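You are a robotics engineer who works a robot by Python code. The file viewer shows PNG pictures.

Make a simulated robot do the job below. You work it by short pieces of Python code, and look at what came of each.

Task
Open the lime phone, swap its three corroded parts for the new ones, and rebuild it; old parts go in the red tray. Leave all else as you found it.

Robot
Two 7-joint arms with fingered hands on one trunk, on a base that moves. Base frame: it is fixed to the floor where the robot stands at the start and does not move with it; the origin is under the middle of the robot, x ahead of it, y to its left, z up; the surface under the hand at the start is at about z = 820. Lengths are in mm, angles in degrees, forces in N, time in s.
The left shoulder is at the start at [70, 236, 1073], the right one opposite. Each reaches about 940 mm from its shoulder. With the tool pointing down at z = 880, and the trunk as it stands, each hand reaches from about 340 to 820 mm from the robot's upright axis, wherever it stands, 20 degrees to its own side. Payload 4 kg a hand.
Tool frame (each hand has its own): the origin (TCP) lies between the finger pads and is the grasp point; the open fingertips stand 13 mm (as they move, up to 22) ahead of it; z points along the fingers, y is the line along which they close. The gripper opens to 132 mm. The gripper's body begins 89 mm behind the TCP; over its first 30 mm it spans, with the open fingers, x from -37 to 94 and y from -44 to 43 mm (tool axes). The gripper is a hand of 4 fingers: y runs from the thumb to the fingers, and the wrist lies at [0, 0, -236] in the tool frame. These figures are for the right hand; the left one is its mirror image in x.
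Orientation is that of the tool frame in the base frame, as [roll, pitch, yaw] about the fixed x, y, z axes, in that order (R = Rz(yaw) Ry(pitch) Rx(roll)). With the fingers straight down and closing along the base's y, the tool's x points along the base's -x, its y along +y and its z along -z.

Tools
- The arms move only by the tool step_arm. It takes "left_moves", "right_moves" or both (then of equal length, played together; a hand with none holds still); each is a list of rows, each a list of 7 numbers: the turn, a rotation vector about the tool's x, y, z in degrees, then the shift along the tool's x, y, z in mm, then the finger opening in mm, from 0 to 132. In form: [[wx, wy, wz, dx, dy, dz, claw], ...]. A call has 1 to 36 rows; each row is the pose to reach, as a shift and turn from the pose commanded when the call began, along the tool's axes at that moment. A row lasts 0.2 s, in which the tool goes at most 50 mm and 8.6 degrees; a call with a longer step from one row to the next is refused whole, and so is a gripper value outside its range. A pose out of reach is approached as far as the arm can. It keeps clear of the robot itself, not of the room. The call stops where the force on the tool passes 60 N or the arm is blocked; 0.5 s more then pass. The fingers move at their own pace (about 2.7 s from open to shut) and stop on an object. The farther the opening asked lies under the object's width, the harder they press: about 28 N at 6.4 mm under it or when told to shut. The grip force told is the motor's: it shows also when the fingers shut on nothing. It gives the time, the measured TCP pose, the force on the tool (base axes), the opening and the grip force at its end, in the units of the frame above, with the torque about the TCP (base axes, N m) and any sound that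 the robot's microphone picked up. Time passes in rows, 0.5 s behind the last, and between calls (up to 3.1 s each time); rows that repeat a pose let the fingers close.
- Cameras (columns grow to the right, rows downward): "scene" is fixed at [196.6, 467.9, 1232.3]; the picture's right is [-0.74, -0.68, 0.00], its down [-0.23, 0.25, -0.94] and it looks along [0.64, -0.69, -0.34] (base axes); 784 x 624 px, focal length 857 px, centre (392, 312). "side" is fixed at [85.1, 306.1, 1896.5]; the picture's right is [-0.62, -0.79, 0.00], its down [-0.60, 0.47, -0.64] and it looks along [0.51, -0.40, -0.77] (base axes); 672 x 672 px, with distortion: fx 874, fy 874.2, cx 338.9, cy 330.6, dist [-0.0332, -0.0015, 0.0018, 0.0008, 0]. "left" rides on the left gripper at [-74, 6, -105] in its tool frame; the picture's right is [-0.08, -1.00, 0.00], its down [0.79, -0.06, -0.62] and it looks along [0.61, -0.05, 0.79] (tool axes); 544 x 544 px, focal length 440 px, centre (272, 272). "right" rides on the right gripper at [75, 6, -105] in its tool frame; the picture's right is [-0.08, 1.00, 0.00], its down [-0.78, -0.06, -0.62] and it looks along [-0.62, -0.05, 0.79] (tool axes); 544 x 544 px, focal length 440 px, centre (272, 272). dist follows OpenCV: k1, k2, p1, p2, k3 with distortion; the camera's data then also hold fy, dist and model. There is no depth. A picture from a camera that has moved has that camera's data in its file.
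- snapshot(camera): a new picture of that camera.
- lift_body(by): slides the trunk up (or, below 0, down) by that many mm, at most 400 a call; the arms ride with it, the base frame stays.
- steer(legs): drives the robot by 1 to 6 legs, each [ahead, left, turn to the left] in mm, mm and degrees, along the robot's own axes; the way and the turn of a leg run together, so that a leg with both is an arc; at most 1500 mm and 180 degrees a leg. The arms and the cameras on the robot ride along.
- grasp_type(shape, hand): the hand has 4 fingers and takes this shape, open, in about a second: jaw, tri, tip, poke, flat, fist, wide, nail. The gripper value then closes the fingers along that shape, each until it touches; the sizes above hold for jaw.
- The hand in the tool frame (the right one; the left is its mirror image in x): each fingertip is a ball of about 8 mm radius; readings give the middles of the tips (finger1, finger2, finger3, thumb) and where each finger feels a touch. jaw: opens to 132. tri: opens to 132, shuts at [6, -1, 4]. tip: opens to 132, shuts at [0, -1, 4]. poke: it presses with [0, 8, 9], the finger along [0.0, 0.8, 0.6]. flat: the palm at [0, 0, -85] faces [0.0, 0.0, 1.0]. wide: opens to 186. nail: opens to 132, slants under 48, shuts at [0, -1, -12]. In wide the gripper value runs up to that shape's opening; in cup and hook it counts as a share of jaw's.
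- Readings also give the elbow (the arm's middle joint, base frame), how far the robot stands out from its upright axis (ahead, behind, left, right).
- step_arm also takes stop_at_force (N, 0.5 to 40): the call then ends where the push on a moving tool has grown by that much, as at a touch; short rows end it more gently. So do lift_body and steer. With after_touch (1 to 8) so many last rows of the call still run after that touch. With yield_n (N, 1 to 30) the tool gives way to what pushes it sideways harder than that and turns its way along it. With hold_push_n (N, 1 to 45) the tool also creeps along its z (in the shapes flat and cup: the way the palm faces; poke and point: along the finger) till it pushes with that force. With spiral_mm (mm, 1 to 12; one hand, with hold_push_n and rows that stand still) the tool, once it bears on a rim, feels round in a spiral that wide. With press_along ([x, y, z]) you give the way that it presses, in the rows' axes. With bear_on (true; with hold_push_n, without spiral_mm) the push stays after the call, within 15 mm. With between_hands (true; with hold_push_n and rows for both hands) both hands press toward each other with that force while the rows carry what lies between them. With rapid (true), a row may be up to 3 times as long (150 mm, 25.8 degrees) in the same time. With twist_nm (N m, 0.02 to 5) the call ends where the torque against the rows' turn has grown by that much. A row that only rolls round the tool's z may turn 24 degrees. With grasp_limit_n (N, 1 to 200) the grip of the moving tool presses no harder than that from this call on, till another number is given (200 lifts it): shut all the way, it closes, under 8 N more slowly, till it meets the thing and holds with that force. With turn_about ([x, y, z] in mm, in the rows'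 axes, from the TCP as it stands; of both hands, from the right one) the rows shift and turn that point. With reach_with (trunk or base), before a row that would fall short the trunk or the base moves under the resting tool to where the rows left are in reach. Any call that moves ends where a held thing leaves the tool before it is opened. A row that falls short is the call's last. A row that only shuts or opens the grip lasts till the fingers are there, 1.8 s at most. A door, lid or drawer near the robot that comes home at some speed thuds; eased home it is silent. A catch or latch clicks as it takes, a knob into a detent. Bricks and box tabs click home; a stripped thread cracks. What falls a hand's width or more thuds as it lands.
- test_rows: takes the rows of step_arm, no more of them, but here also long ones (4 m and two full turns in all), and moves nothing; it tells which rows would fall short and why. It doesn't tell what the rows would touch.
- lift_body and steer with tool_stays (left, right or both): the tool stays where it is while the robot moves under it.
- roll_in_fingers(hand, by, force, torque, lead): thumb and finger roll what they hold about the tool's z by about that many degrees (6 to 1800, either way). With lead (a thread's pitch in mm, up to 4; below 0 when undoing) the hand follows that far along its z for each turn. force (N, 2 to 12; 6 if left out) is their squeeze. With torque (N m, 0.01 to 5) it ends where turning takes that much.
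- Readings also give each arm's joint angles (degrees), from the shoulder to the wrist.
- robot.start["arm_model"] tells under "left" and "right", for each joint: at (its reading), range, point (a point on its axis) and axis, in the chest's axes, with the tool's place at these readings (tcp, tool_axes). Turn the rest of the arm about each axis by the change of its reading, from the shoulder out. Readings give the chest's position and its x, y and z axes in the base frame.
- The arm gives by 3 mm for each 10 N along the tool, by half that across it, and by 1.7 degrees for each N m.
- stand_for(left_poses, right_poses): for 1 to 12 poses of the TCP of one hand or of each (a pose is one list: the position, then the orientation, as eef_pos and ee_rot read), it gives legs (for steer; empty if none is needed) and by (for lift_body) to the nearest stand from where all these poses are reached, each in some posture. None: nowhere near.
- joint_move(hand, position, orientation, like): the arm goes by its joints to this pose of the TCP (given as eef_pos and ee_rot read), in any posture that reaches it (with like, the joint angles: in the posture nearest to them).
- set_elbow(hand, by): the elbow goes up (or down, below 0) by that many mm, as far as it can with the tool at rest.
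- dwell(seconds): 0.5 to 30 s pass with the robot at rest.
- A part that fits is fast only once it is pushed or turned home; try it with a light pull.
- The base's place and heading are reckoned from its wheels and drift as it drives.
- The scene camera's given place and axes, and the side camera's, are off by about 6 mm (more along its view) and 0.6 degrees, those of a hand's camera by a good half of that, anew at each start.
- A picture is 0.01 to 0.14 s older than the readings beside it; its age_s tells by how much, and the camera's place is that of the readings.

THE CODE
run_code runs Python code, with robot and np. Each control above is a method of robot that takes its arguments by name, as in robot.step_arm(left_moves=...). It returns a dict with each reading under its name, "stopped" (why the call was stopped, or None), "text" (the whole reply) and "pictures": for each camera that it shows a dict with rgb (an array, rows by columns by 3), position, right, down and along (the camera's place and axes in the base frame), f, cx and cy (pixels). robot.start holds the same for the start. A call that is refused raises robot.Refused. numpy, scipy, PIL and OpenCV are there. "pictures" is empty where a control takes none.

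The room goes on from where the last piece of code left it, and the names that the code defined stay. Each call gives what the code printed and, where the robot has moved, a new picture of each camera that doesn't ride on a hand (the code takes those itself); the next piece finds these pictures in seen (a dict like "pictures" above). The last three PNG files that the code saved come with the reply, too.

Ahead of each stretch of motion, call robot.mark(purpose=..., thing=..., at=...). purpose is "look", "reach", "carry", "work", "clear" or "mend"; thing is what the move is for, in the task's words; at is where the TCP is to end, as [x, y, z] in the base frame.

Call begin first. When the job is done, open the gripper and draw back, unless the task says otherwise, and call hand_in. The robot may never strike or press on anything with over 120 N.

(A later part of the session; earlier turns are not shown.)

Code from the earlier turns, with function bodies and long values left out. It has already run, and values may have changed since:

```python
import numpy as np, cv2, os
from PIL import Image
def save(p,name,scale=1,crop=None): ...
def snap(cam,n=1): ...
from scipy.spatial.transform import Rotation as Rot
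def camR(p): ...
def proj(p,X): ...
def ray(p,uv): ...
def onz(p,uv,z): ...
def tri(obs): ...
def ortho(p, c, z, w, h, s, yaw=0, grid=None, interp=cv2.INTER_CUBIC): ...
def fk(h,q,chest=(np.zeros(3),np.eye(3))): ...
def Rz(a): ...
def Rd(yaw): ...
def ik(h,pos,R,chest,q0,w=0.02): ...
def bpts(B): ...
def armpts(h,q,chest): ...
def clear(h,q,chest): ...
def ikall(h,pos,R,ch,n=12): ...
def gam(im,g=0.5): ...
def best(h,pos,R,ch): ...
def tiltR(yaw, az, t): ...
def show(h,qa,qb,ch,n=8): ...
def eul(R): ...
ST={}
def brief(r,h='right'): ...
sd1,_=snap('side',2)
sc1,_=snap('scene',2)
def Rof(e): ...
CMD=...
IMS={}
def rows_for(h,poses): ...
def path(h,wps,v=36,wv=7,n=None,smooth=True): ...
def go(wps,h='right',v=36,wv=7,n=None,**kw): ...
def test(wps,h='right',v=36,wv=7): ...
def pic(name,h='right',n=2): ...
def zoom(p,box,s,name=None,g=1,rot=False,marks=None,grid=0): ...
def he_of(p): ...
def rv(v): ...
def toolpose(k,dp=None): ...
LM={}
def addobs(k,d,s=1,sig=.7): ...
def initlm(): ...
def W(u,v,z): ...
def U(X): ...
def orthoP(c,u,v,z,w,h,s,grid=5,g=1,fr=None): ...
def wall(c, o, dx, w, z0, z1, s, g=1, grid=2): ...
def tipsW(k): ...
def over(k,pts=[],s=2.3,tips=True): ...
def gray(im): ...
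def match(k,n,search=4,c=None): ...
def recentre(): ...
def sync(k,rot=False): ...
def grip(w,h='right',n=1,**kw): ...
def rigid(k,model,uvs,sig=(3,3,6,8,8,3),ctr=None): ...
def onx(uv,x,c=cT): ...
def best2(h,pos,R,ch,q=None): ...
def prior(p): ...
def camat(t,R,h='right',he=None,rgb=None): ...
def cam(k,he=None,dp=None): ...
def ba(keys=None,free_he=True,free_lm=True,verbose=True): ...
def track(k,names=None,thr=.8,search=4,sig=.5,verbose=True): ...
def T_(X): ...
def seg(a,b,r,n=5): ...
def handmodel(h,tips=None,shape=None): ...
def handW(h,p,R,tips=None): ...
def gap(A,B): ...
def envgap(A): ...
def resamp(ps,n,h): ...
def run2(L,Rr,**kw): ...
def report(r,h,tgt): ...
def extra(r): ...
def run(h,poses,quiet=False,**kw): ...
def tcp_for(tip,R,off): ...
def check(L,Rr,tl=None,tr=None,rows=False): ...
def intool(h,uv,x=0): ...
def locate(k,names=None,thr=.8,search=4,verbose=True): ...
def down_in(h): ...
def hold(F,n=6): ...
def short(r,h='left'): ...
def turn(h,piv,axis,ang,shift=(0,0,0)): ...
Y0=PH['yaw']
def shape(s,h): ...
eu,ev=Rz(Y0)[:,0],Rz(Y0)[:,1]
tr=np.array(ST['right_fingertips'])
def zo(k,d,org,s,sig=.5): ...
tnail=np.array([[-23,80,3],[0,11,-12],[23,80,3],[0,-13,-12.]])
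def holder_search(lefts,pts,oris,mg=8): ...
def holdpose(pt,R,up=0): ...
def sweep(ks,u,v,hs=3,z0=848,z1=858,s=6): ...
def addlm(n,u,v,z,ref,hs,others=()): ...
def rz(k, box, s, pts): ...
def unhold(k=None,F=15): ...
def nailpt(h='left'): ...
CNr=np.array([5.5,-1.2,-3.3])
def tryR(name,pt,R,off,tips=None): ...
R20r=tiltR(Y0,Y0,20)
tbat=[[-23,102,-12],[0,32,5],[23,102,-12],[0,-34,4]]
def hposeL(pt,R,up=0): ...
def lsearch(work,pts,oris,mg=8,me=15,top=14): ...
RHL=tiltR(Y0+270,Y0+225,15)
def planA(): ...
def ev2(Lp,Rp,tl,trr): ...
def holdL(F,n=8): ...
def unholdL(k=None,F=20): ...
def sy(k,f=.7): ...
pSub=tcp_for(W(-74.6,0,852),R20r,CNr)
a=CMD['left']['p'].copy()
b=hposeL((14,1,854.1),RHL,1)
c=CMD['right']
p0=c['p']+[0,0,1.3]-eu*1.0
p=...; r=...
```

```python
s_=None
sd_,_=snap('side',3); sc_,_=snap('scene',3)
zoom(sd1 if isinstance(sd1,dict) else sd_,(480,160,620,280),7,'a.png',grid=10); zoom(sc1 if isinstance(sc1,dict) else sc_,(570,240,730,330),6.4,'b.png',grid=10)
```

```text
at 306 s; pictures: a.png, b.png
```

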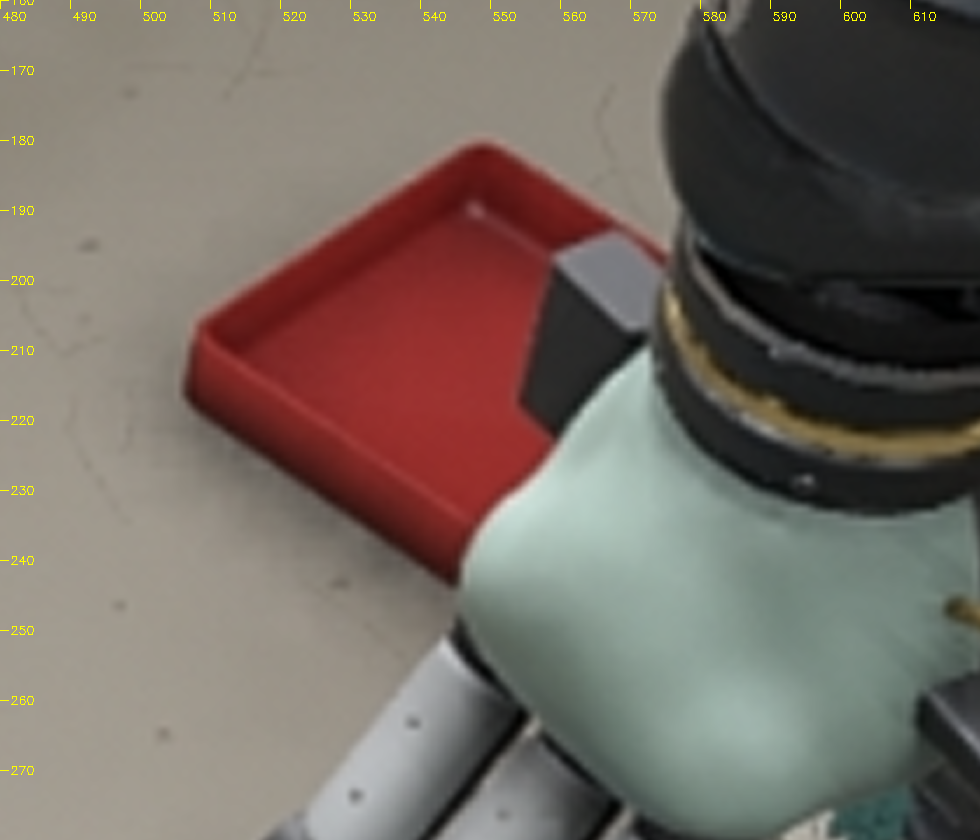

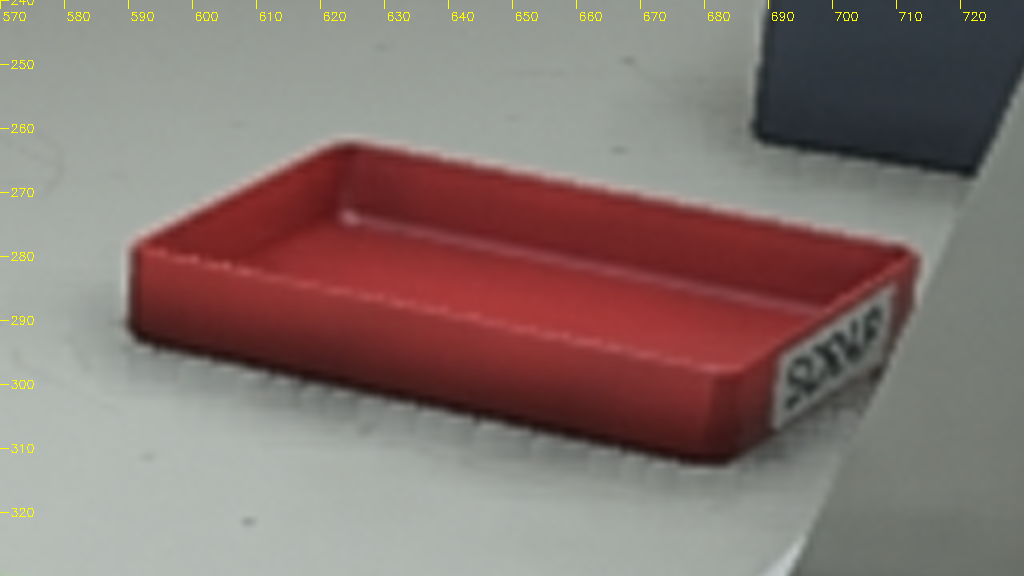

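```python
for a,b in (((589.5,278.5),(507.5,207.5)),((623.5,262),(549,179.5))):
    X,e=tri([(sc_,a),(sd_,b)]); print(X.round(1),U(X).round(1),e)
print('bottom',onz(sc_,(589.5,292.5),820).round(1),onz(sc_,(682,312.5),820).round(1))
for z in (840,843):
    print(z,[U(onz(sc_,uv,z)).round(0)[:2] for uv in ((589.5,278.5),(623.5,262),(714,279.5),(682.5,298.5))])
# check of the fixed cameras on the jig screws
for n in ('S1','S3'): print(n,proj(sc_,LM[n]).round(1),proj(sd_,LM[n]).round(1))
zoom(sc1,(430,310,640,410),5,'a.png',marks=[proj(sc1,LM[n]) for n in ('S1','S2','S3','S4')])
for yw,pit,roll in ((0,20,0),(0,10,0),(0,0,0),(0,0,12),(-30,10,10),(30,10,10),(90,10,10),(90,20,0)):
    R=Rot.from_rotvec((Rz(Y0+yw)@[1,0,0])*np.radians(roll)).as_matrix()@tiltR(Y0+yw,Y0+yw,pit)
    for pt in ((-15,-350,826),(-70,-340,826)): tryR(str((yw,pit,roll)),pt,R,CNr)
```

```text
[ 822.6 -657.7  839.8] [  34.2 -283.8  839.8] [array([-0.8, -0.3]), array([0.7, 0.3])]
[ 828.7 -773.5  840.2] [  22.5 -399.1  840.2] [array([-1.3, -0.4]), array([1.1, 0.6])]
bottom [ 815.6 -651.1  820. ] [ 671.5 -660.4  820. ]
840 [array([  32., -283.]), array([  20., -399.]), array([-127., -383.]), array([-113., -266.])]
843 [array([  29., -273.]), array([  17., -388.]), array([-129., -373.]), array([-116., -257.])]
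S1 [583.5 375.1] [446.5 355.4]
S3 [443.7 341.8] [357.8 294.9]
(0, 20, 0) [  -9. -349.  825.] [  95.   60. -126.  106.  -44.  -19.   41.] e 0.0 arm clr 28 hand env 55
(0, 20, 0) [ -64. -339.  825.] [  95.   65. -127.  116.  -45.  -25.   43.] e 0.0 arm clr -14 hand env 6
(0, 10, 0) [  -9. -349.  824.] [  86.   57. -110.   97.  -60.  -11.   39.] e 0.0 arm clr 49 hand env 90
(0, 10, 0) [ -64. -339.  824.] [  88.   62. -113.  109.  -59.  -16.   44.] e 0.0 arm clr 27 hand env 37
(0, 0, 0) [  -9. -349.  823.] [  90.   49. -114.   86.  -65.    1.   38.] e 0.0 arm clr 74 hand env 125
(0, 0, 0) [ -65. -339.  823.] [  91.   55. -116.  100.  -65.   -3.   44.] e 0.0 arm clr 54 hand env 75
(0, 0, 12) [  -9. -348.  823.] [  87.   54. -112.   83.  -60.   12.   31.] e 0.0 arm clr 61 hand env 126
(0, 0, 12) [ -65. -338.  823.] [  88.   61. -113.   97.  -59.    6.   36.] e 0.0 arm clr 42 hand env 77
(-30, 10, 10) [  -9. -352.  824.] [  85.   61. -109.   99.  -54.  -11.   66.] e 0.0 arm clr 36 hand env 77
(-30, 10, 10) [ -64. -342.  824.] [  93.   65. -122.  111.  -50.  -15.   72.] e 0.0 arm clr 10 hand env 25
(30, 10, 10) [ -11. -346.  824.] [  91.   57. -118.   88.  -52.   11.    4.] e 0.0 arm clr 57 hand env 116
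(30, 10, 10) [ -66. -336.  824.] [  81.   66. -104.  100.  -58.    2.    4.] e 0.0 arm clr 28 hand env 62
(90, 10, 10) [ -17. -344.  824.] [  86.   46. -111.   72.  -71.   18.  -62.] e 0.0 arm clr 74 hand env 164
(90, 10, 10) [ -72. -334.  824.] [  89.   53. -115.   89.  -67.   14.  -53.] e 0.0 arm clr 61 hand env 110
(90, 20, 0) [ -16. -344.  825.] [  93.   56. -123.   84.  -50.   22.  -58.] e 0.0 arm clr 58 hand env 127
(90, 20, 0) [ -71. -334.  825.] [  85.   65. -111.   96.  -55.   13.  -59.] e 0.0 arm clr 30 hand env 74
at 306 s; pictures: a.png
```

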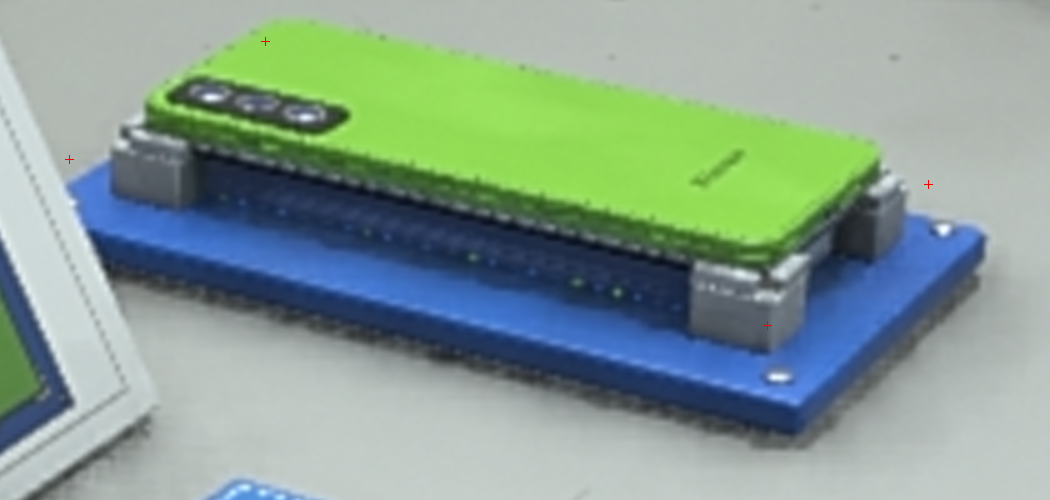

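```python
def rollR(yw,pit,roll): return Rot.from_rotvec((Rz(Y0+yw)@[1,0,0])*np.radians(roll)).as_matrix()@tiltR(Y0+yw,Y0+yw,pit)
RT1=rollR(0,14,10)
pT1=tcp_for(W(-8,-358,830),RT1,CNr)
robot.mark(purpose='carry',thing='corroded sub-board',at=pT1.round(0).tolist())
c=CMD['right']; p0=c['p'].copy()
r=run('right',[(p0+[0,0,d]+eu*e,c['R'],0) for d,e in ((1.5,0),(3.5,0),(6,0),(9,0))],quiet=True,grasp_limit_n=12); short(r,'right')
p=pic('p68','right',3); locate('p68'); zoom(p,(100,130,460,330),2.9,'a.png',g=.6)
RHL2=tiltR(Y0+270,Y0+240,15); pHL2=hposeL((53,4,852.8),RHL2,5)
sv=CMD['left']['p'].copy(); unholdL(None,22); a=CMD['left']['p'].copy()
Lp=[(a+[0,0,d],RHL,0) for d in (3,7,11,15)]
CMD['left']['p']=Lp[-1][0].copy(); Lp+=path('left',[(Lp[-1][0]+[0,0,3]+eu*8,None),(pHL2+[0,0,4],RHL2),(pHL2,RHL2)],v=9,wv=2); CMD['left']['p']=a.copy()
c=CMD['right']
Rp=path('right',[(c['p']+[0,0,26],None),(W(-55,-70,895),rollR(0,14,0)),(W(-30,-200,895),rollR(0,14,3)),(pT1+[0,0,52],RT1),(pT1+[0,0,40],RT1)],v=30,wv=5)
ev2(Lp,Rp,tr,tnail); check(Lp,Rp,tr,tnail,rows=True)
```

```text
U [-68.4   1.6 860.9] F [-0.2, 0.5, 0.0] w 4.2 g 5.2 oF 22.3 ['right_touch: [-, [4.1, 4.0, -2.9], -, [4.0, -6.3, -3.0]]']
p68 S1(0.2,0.1)0.84 c1(3.0,0.3)0.89 BA(1.5,-0.0)0.91 BC(1.7,-0.3)0.90 BD(1.7,-0.5)0.97
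p68 [ 0.17  0.27 -0.66 -0.03  0.14 -0.12] n 6 rms px 0.39 []
  tool U [-68.78   0.97 861.15] rot err [-0.09  0.46 -0.61]
n 16 gap [39, 34, 21, 1, 9, 32, 60, 84, 104, 124, 145, 169, 192, 217, 230, 233]
 env 31 arm 44 clrL 58 clrR 28
rows 16 hand gap min 1 end 233 env L 42 R 31
['every row is in reach']
at 307 s; pictures: scene, side, a.png
```

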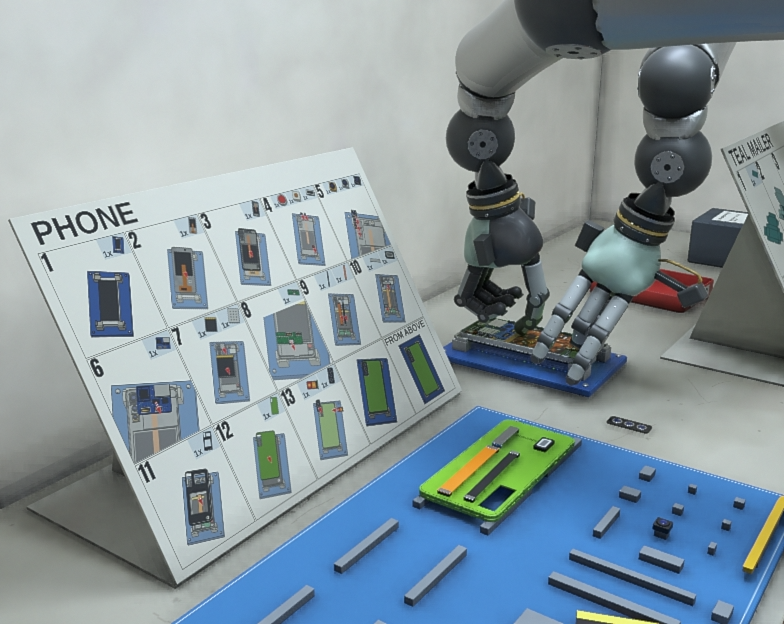

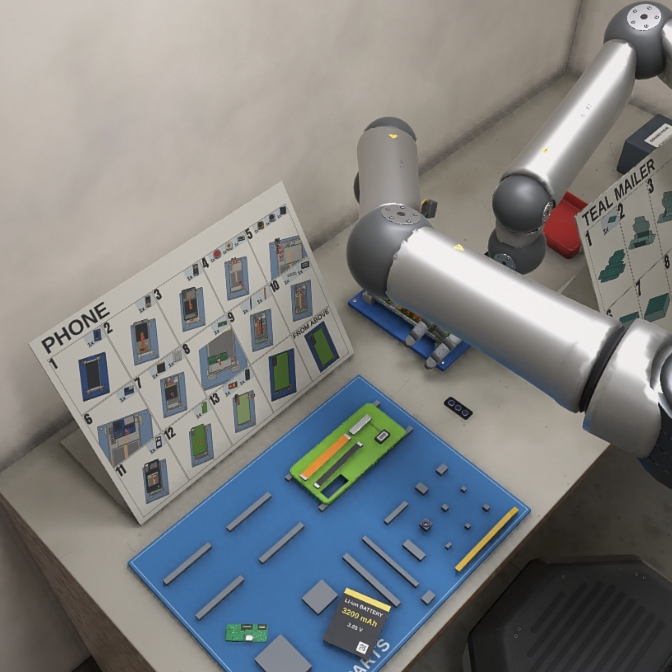

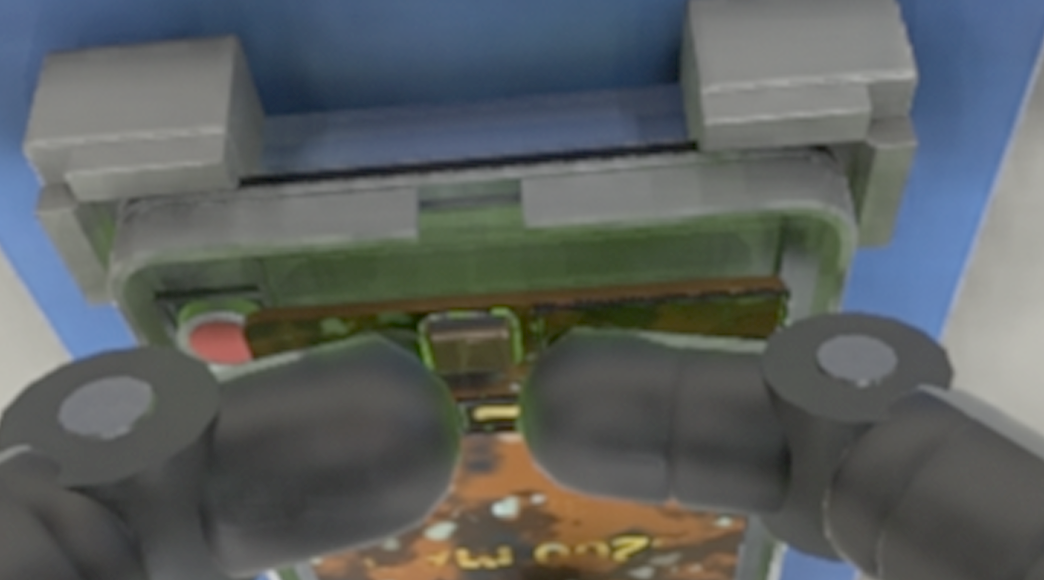

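```python
a=CMD['left']['p'].copy()
Lp=[(a+[0,0,d],RHL,0) for d in (4,9,14)]
CMD['left']['p']=Lp[-1][0].copy(); Lp+=path('left',[(Lp[-1][0]+[0,0,4]+eu*10,None),(pHL2+[0,0,6],RHL2),(pHL2,RHL2)],v=14,wv=2); CMD['left']['p']=a.copy()
c=CMD['right']; b=c['p'].copy()
Rp=[(b+[0,0,d],R20r,0) for d in (1,3,6,10,15,20)]
CMD['right']['p']=Rp[-1][0].copy()
Rp+=path('right',[(b+[0,0,28]-ev*10,None),(W(-55,-75,895),rollR(0,14,0)),(W(-30,-200,895),rollR(0,14,3)),(pT1+[0,0,52],RT1),(pT1+[0,0,40],RT1)],v=30,wv=5); CMD['right']['p']=b.copy()
g,e=ev2(Lp,Rp,tr,tnail)
if g>14 and check(Lp,Rp,tr,tnail,rows=True):
    r=run2(Lp,Rp)
    p=pic('p69','right',3); zoom(p,(0,0,544,544),2,'a.png',g=.7)
    p=pic('l96','left',3); locate('l96'); zoom(p,(0,0,544,544),2,'b.png',g=.8)
```

```text
n 21 gap [41, 40, 40, 43, 51, 60, 65, 53, 37, 35, 47, 67, 92, 104, 122, 144, 168, 192, 217, 230, 233]
 env 30 arm 44 clrL 58 clrR 27
rows 21 hand gap min 35 end 233 env L 42 R 30
['every row is in reach']
L t 312.6 U [ 50.2   5.2 872.4] err [-0.  -1.3  0.5] [0.  0.1 0.3] F [-0.9, -0.2, -0.5] M [0.0, -0.02, 0.02] w 0.0 g 0.1 q [88, 6, -106, 56, -68, 21, 142] clr 60
R t 312.6 U [  -6.  -356.2  865. ] err [-4.1 -0.3 -3.4] [ 0.   0.5 -0.9] F [1.2, 0.3, 0.0] M [-0.01, -0.05, 0.0] w 4.2 g 5.1 q [98, 65, -120, 102, -49, -1, 38] clr 68
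   >> right_touch: [-, [4.0, 4.9, -3.8], -, [3.5, -6.5, -2.6]]
l96 FC(-2.0,-1.8)0.92 BA(-1.8,-1.8)0.93 BB(-1.8,-1.7)0.99 BC(-1.8,-1.8)0.98 BD(-1.8,-1.8)0.99 BF(-1.7,-1.7)0.98 CHP(-1.5,-2.0)0.89
l96 [ 1.45  2.05  0.07  0.   -0.05  0.02] n 7 rms px 0.40 []
  tool U [ 51.95   7.12 873.13] rot err [-0.01  0.02  0.23]
at 313 s; pictures: scene, side, a.png, b.png
```

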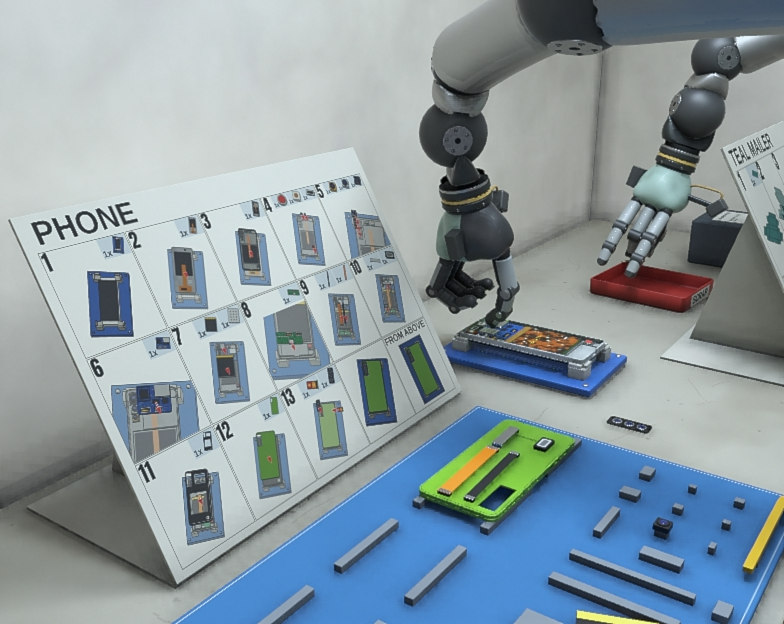

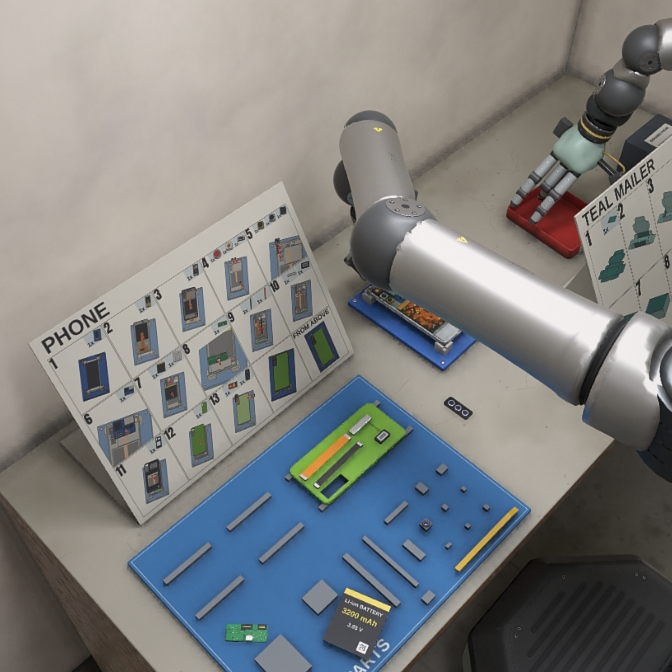

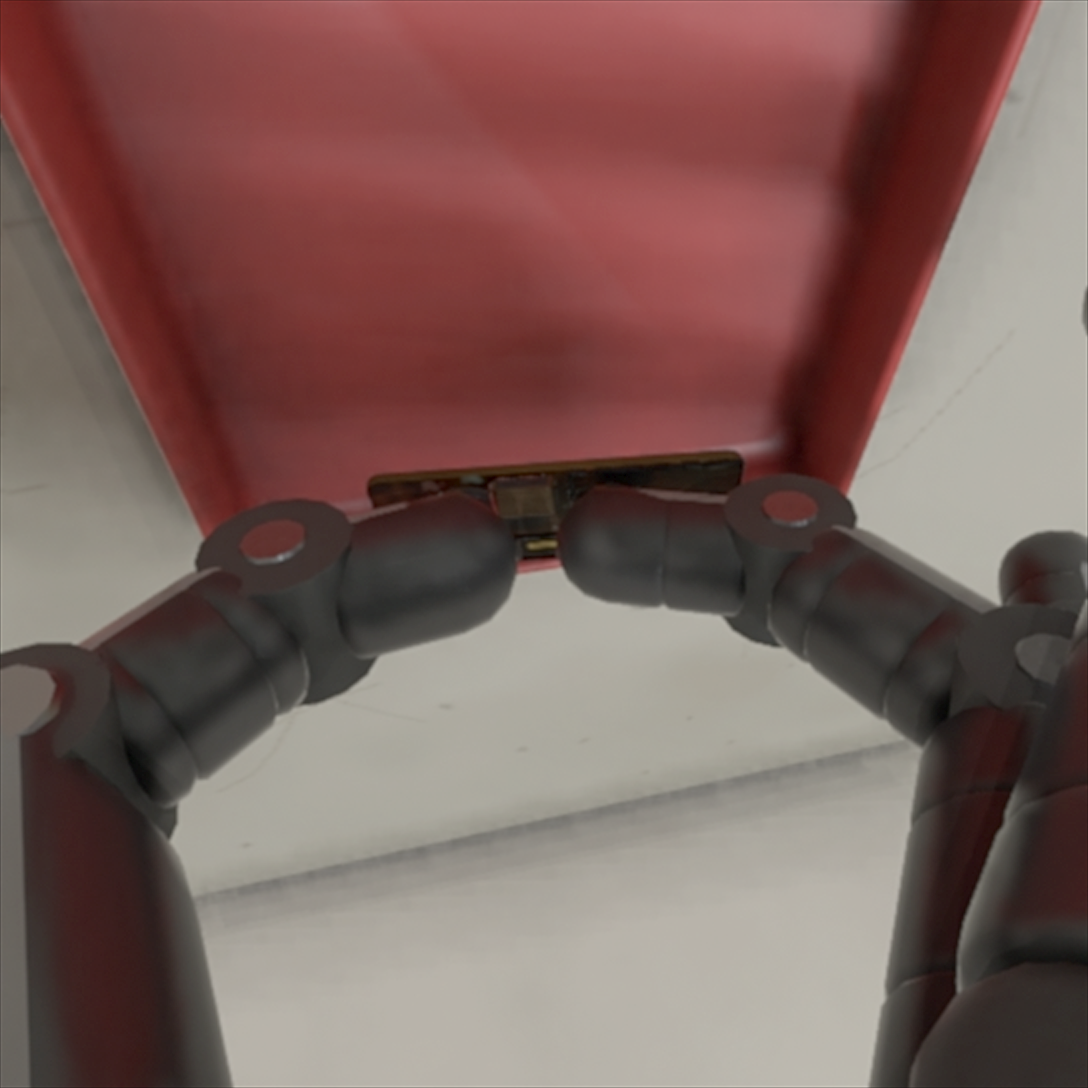

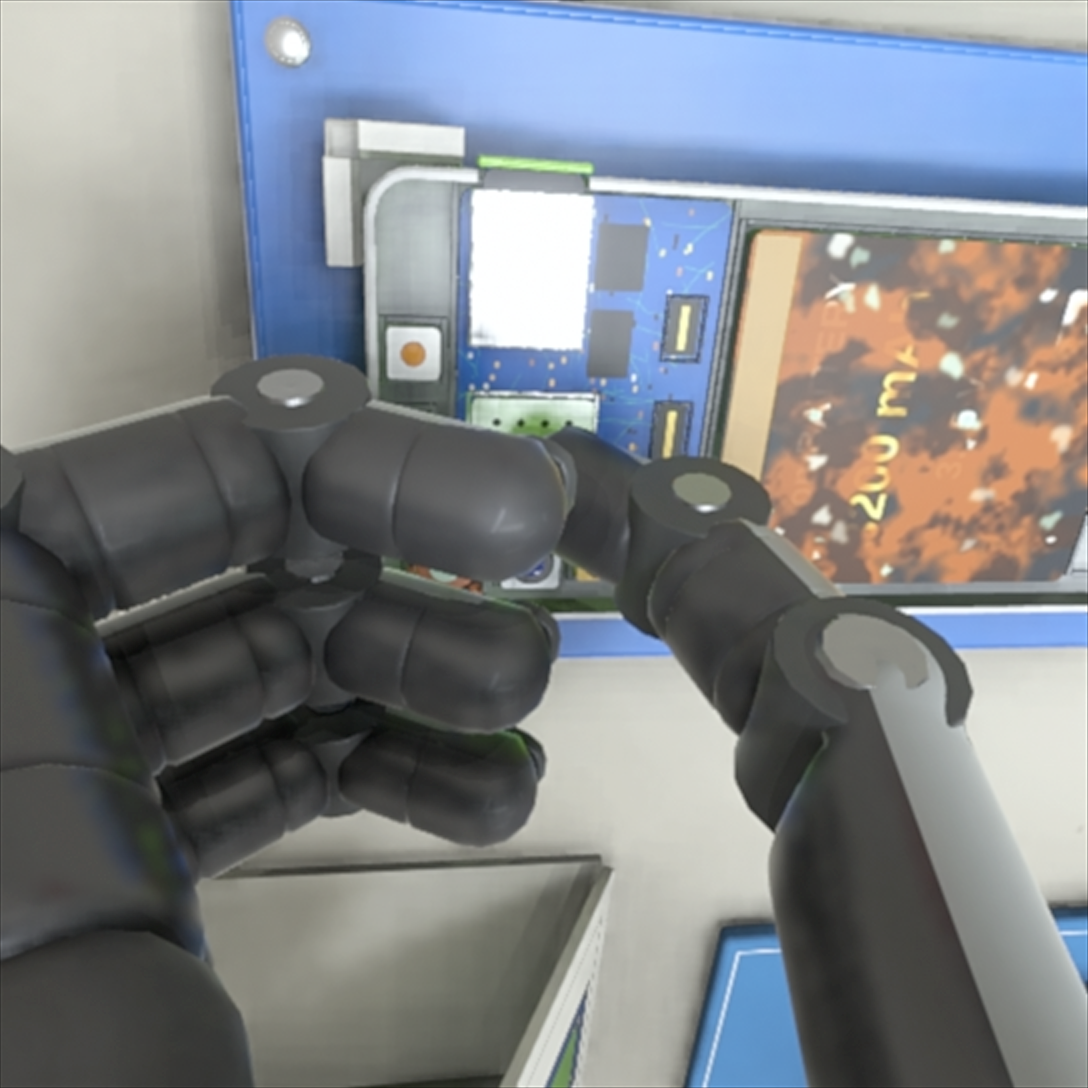

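```python
c=cam('p69'); print(U(toolpose('p69')[0]))
for nm,pts,z in (('rimR',[(0,62),(103,272)],842),('rimL',[(520,0),(428,238)],842),('rimFar',[(270,286)],842),('floorL',[(452,0),(392,220)],822),('floorR',[(25,0),(118,255)],822),('botR',[(0,68),(80,250)],820)):
    print(nm,[U(onz(c,uv,z)).round(0)[:2] for uv in pts])
Image.fromarray(np.hstack([orthoP(c,-30,-340,842,170,170,3,grid=10,g=.7),orthoP(c,-30,-340,822,170,170,3,grid=10,g=.7)])).save('a.png')
print(ST['right_fingertips'])
t,R=toolpose('p69'); print([U(t+R@np.array(x)).round(0) for x in ST['right_fingertips']])
```

```text
[  -4.78 -356.43  866.02]
rimR [array([ -58., -408.]), array([  16., -414.])]
rimL [array([ -51., -284.]), array([  35., -291.])]
rimFar [array([  45., -357.])]
floorL [array([ -45., -291.]), array([  43., -297.])]
floorR [array([ -63., -403.]), array([  30., -414.])]
botR [array([ -48., -418.]), array([  25., -428.])]
[[23.0, 80.3, 3.0], [0.1, 10.6, -9.4], [-22.8, 79.9, 3.2], [0.1, -12.0, -11.8]]
[array([ -25., -276.,  872.]), array([  -7., -348.,  877.]), array([  19., -278.,  882.]), array([  -8., -370.,  875.])]
at 313 s; pictures: a.png
```

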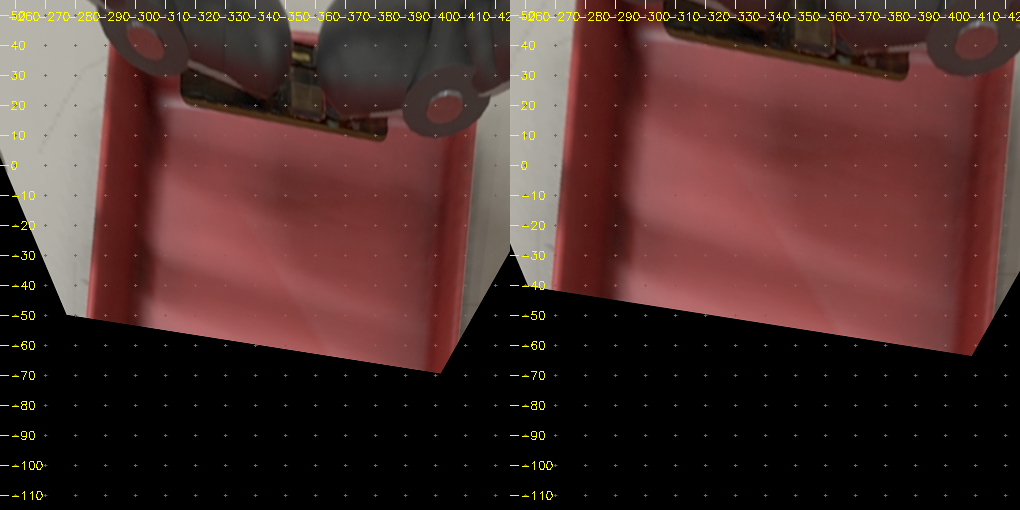

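```python
sy('p69',.8)
tg_=W(10,-337,829)
r=run('right',path('right',[(tg_+[0,0,24],None),(tg_+[0,0,5],None)],v=12),quiet=True); short(r,'right')
r=run('right',[(tg_+[0,0,d],RT1,0) for d in (3,1,-.5,-2,-3)],quiet=True,stop_at_force=1.5); short(r,'right')
p=pic('p70','right',3); zoom(p,(0,0,544,544),2,'a.png',g=.7)
sc_,_=snap('scene',3); zoom(sc_,(560,200,740,330),5.6,'b.png')
```

```text
sy [-2.92  0.06 -2.35]
U [   6.5 -336.5  832.2] F [0.1, 0.0, 0.0] w 4.2 g 5.8 oF 0.0 ['right_touch: [-, [4.3, 5.0, -3.2], -, [4.0, -6.2, -2.3]]']
R t 315.6 U [   7.4 -336.5  826.3] err [-2.6  0.1  0.3] [-0.   0.5 -0.9] F [-0.8, -0.6, 0.9] M [0.02, 0.0, -0.01] w 3.6 g 6.3 q [92, 59, -120, 97, -45, -3, 39] clr 50
   >> right_touch: [-, [5.3, 5.7, -3.2], -, [5.7, -6.6, -2.5]]
   >> stopped in row 5 (right hand): the force on the tool changed by as much as was asked; the commanded pose now lies on the row's line, as far along as the tool got
U [   7.4 -336.5  826.3] F [-0.8, -0.6, 0.9] w 3.6 g 6.3 oF 1.0 ['right_touch: [-, [5.3, 5.7, -3.2], -, [5.7, -6.6, -2.5]]', "stopped in row 5 (right hand): the force on the tool changed by as much as was asked; the commanded pose now lies on the row's line, as far along as the tool got"]
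at 316 s; pictures: scene, side, a.png, b.png
```

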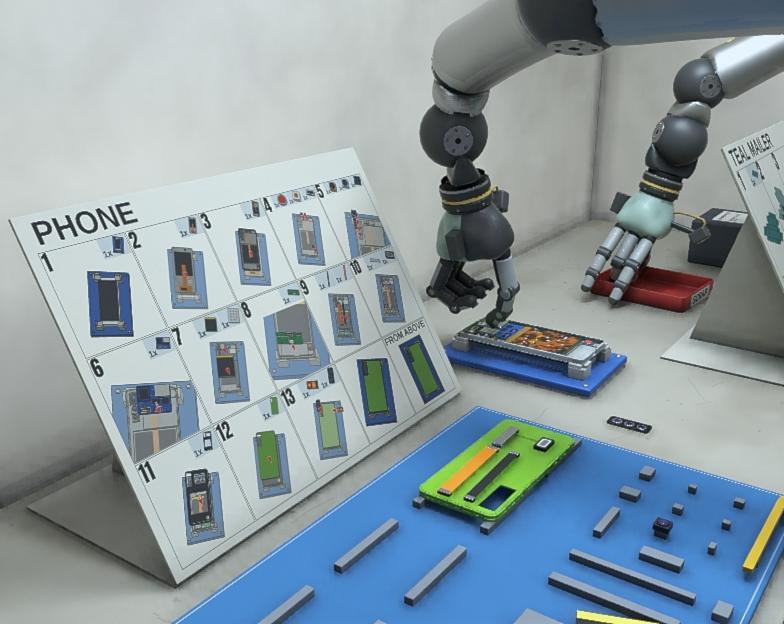

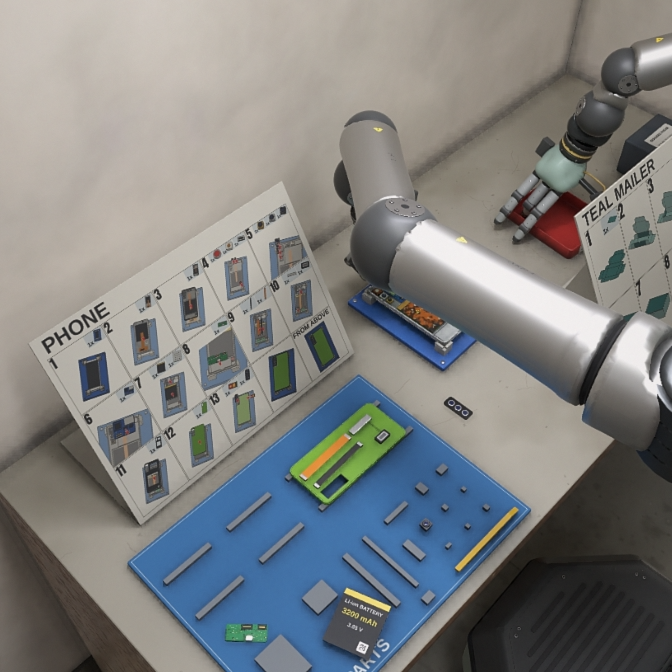

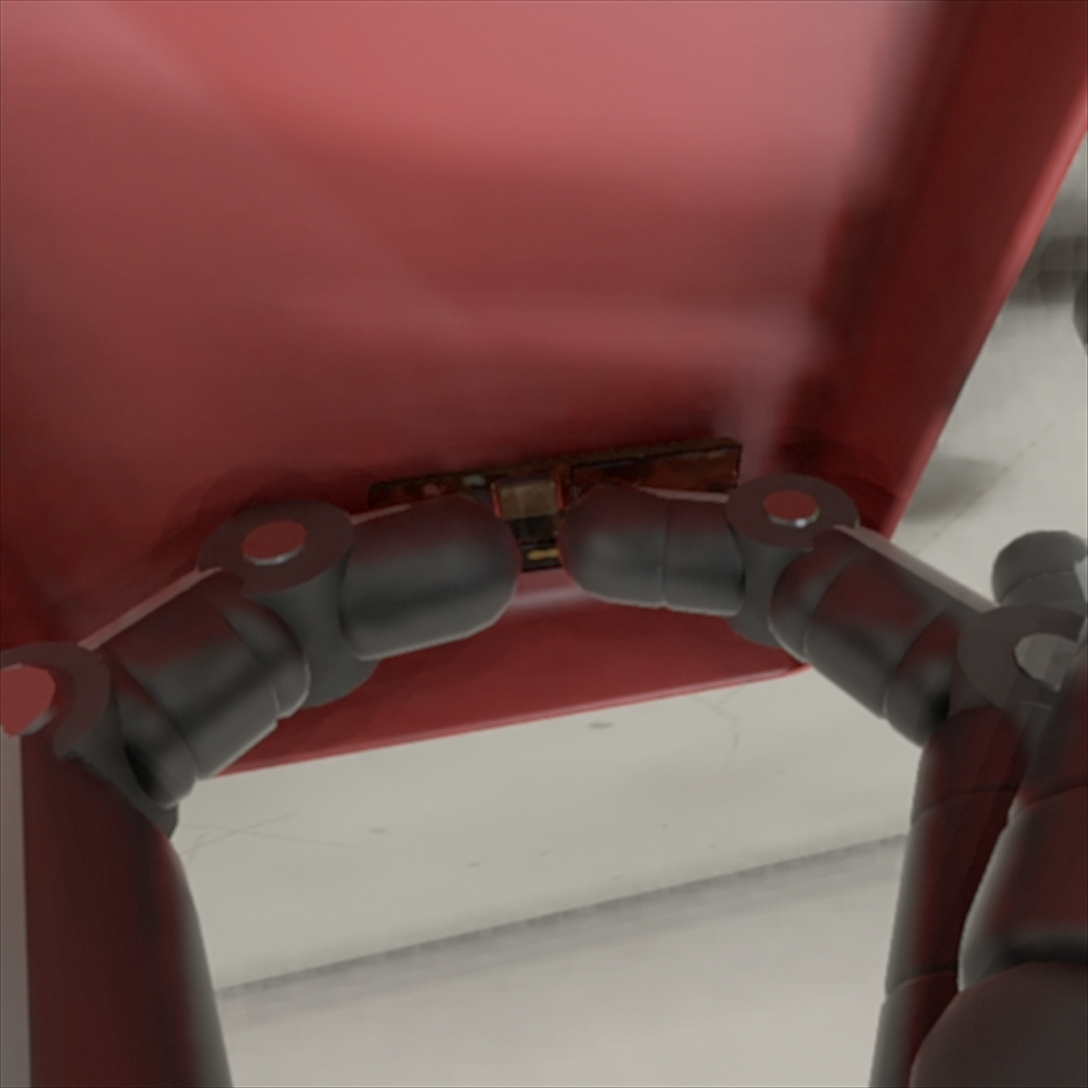

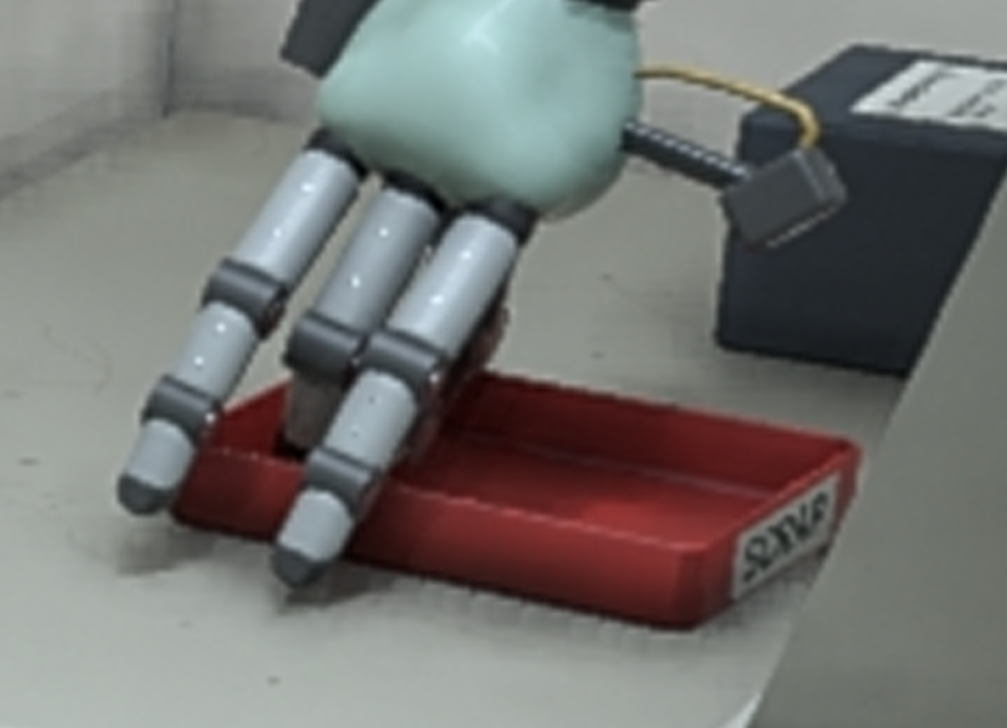

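```python
robot.mark(purpose='clear',thing='corroded sub-board',at=(CMD['right']['p']+[0,0,60]).round(0).tolist())
c=CMD['right']; p0=c['p'].copy()
r=run('right',[(p0,RT1,10),(p0,RT1,10),(p0+[0,0,4],RT1,10),(p0+[0,0,14],RT1,10),(p0+[0,0,32],RT1,10),(p0+[0,0,52],RT1,10),(p0+[0,0,62],RT1,10)],quiet=True); short(r,'right')
p=pic('p71','right',2); zoom(p,(0,0,544,544),1.5,'b.png',g=.7)
shape('tip','right')
CTb=np.array([5.6,-3.0,14.2]); pBat=tcp_for(W(-12.5,0,852.3),R20r,CTb)
Rp=path('right',[(W(-20,-220,902),rollR(0,15,4),70),(W(-30,-70,900),rollR(0,19,0),46),(pBat+[0,0,24]-ev*8-eu*5,R20r,46),(pBat+[0,0,10],R20r,46)],v=34,wv=5)
Lp=[(CMD['left']['p'],CMD['left']['R'],0)]
g,e=ev2(Lp,Rp,tr,tbat)
if g>12 and check(Lp,Rp,tr,tbat,rows=True):
    robot.mark(purpose='reach',thing='corroded battery',at=pBat.round(0).tolist())
    r=run('right',Rp)
    p=pic('p72','right',4); locate('p72'); zoom(p,(0,0,544,544),2,'a.png',g=.7); print(r['right_fingertips'])
    p=pic('l97','left',3); locate('l97'); zoom(p,(0,0,544,544),2,'c.png',g=.8)
```

```text
U [   8.  -335.4  888.8] F [-0.2, -0.2, -0.4] w 10.2 g 0.0 oF 0.3 []
n 13 gap [173, 154, 129, 109, 92, 74, 44, 17, 10, 24, 23, 26, 21]
 env 38 arm 23 clrL 58 clrR 33
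at 319 s; pictures: scene, side, b.png
```

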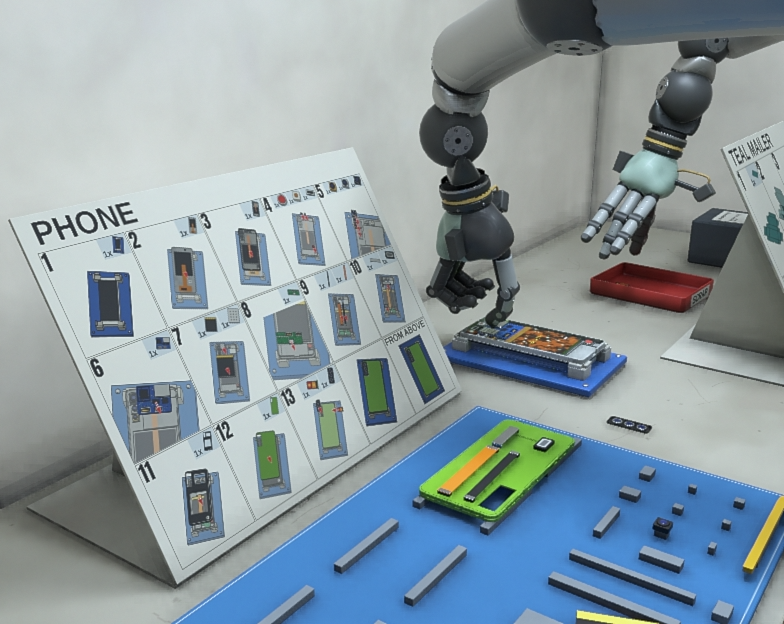

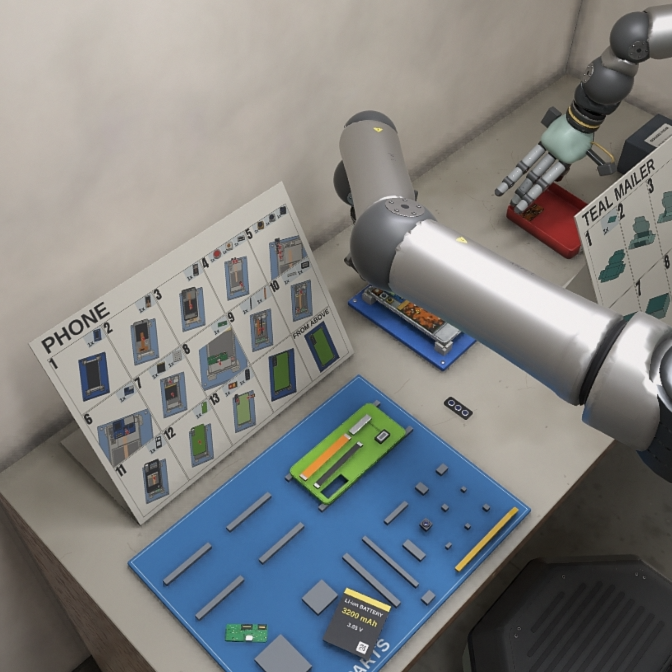

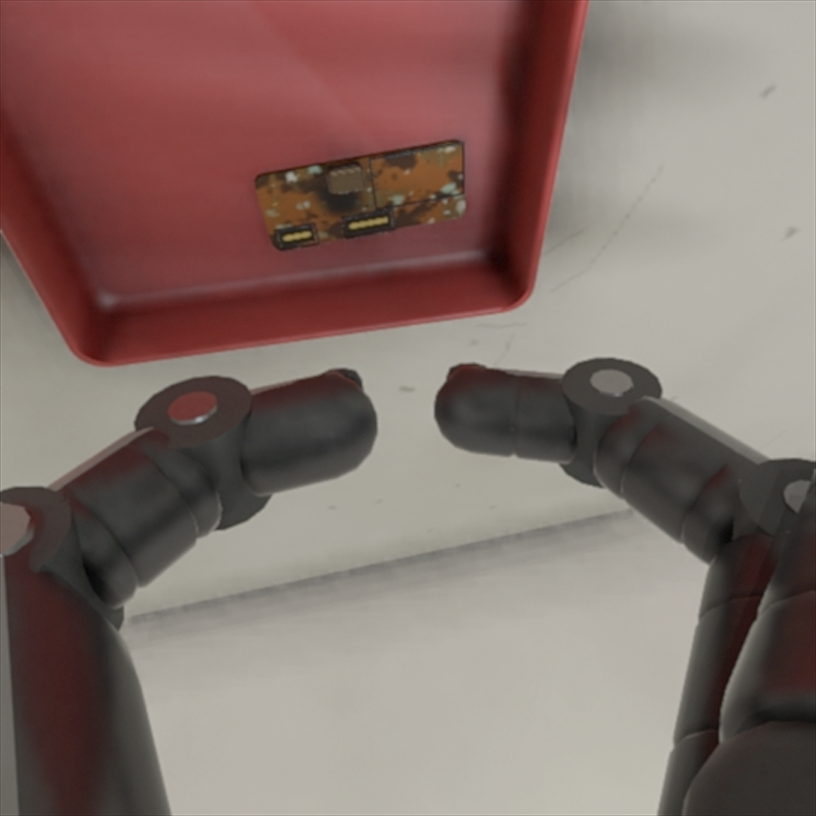

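```python
Rp=path('right',[(W(-22,-220,902),rollR(0,14,4),70),(W(-42,-85,895),rollR(0,16,0),46),(W(-32,-25,885),rollR(0,20,0),46),(pBat+[0,0,10],R20r,46)],v=34,wv=5)
g,e=ev2(Lp,Rp,tr,tbat)
if g>12 and check(Lp,Rp,tr,tbat,rows=True):
    robot.mark(purpose='reach',thing='corroded battery',at=pBat.round(0).tolist())
    r=run('right',Rp)
    p=pic('p72','right',4); locate('p72'); zoom(p,(0,0,544,544),2,'a.png',g=.7); print(r['right_fingertips'])
    p=pic('l97','left',3); locate('l97'); zoom(p,(0,0,544,544),2,'c.png',g=.8)
```

```text
n 13 gap [173, 154, 130, 110, 94, 76, 48, 26, 21, 29, 34, 28, 21]
 env 34 arm 23 clrL 58 clrR 29
rows 13 hand gap min 21 end 21 env L 42 R 34
['every row is in reach']
R t 323.1 U [ -6.6   4.1 881.4] err [5.3 2.  3.8] [ 0.3  0.5 -0.9] F [0.1, 0.1, 0.1] M [-0.04, 0.01, -0.05] w 45.9 g 0.0 q [94, 8, -111, 97, -67, -18, 89] clr 87
p72 D1(-3.0,0.6)0.97 D3(-3.5,1.0)0.94
p72 [ 3.22  0.92  1.13  0.01  0.17 -0.28] n 8 rms px 0.31 []
  tool U [ -5.56   4.   881.37] rot err [ 0.19  0.56 -0.87]
[[23.3, 103.8, -13.4], [-0.2, 30.1, 4.6], [-22.7, 100.3, -10.9], [0.0, -31.9, 3.4]]
l97 FC(-1.7,-1.4)0.96 BB(-0.6,-1.5)0.99 BC(-0.8,-1.3)0.98 BD(-0.8,-1.2)0.93 BF(-0.7,-1.6)0.95 CHP(-1.1,-1.4)0.93
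l97 [ 1.24  1.29  1.08 -0.01 -0.02  0.02] n 6 rms px 0.41 []
  tool U [ 51.9    8.03 873.99] rot err [-0.02  0.02  0.23]
at 323 s; pictures: scene, side, a.png, c.png
```

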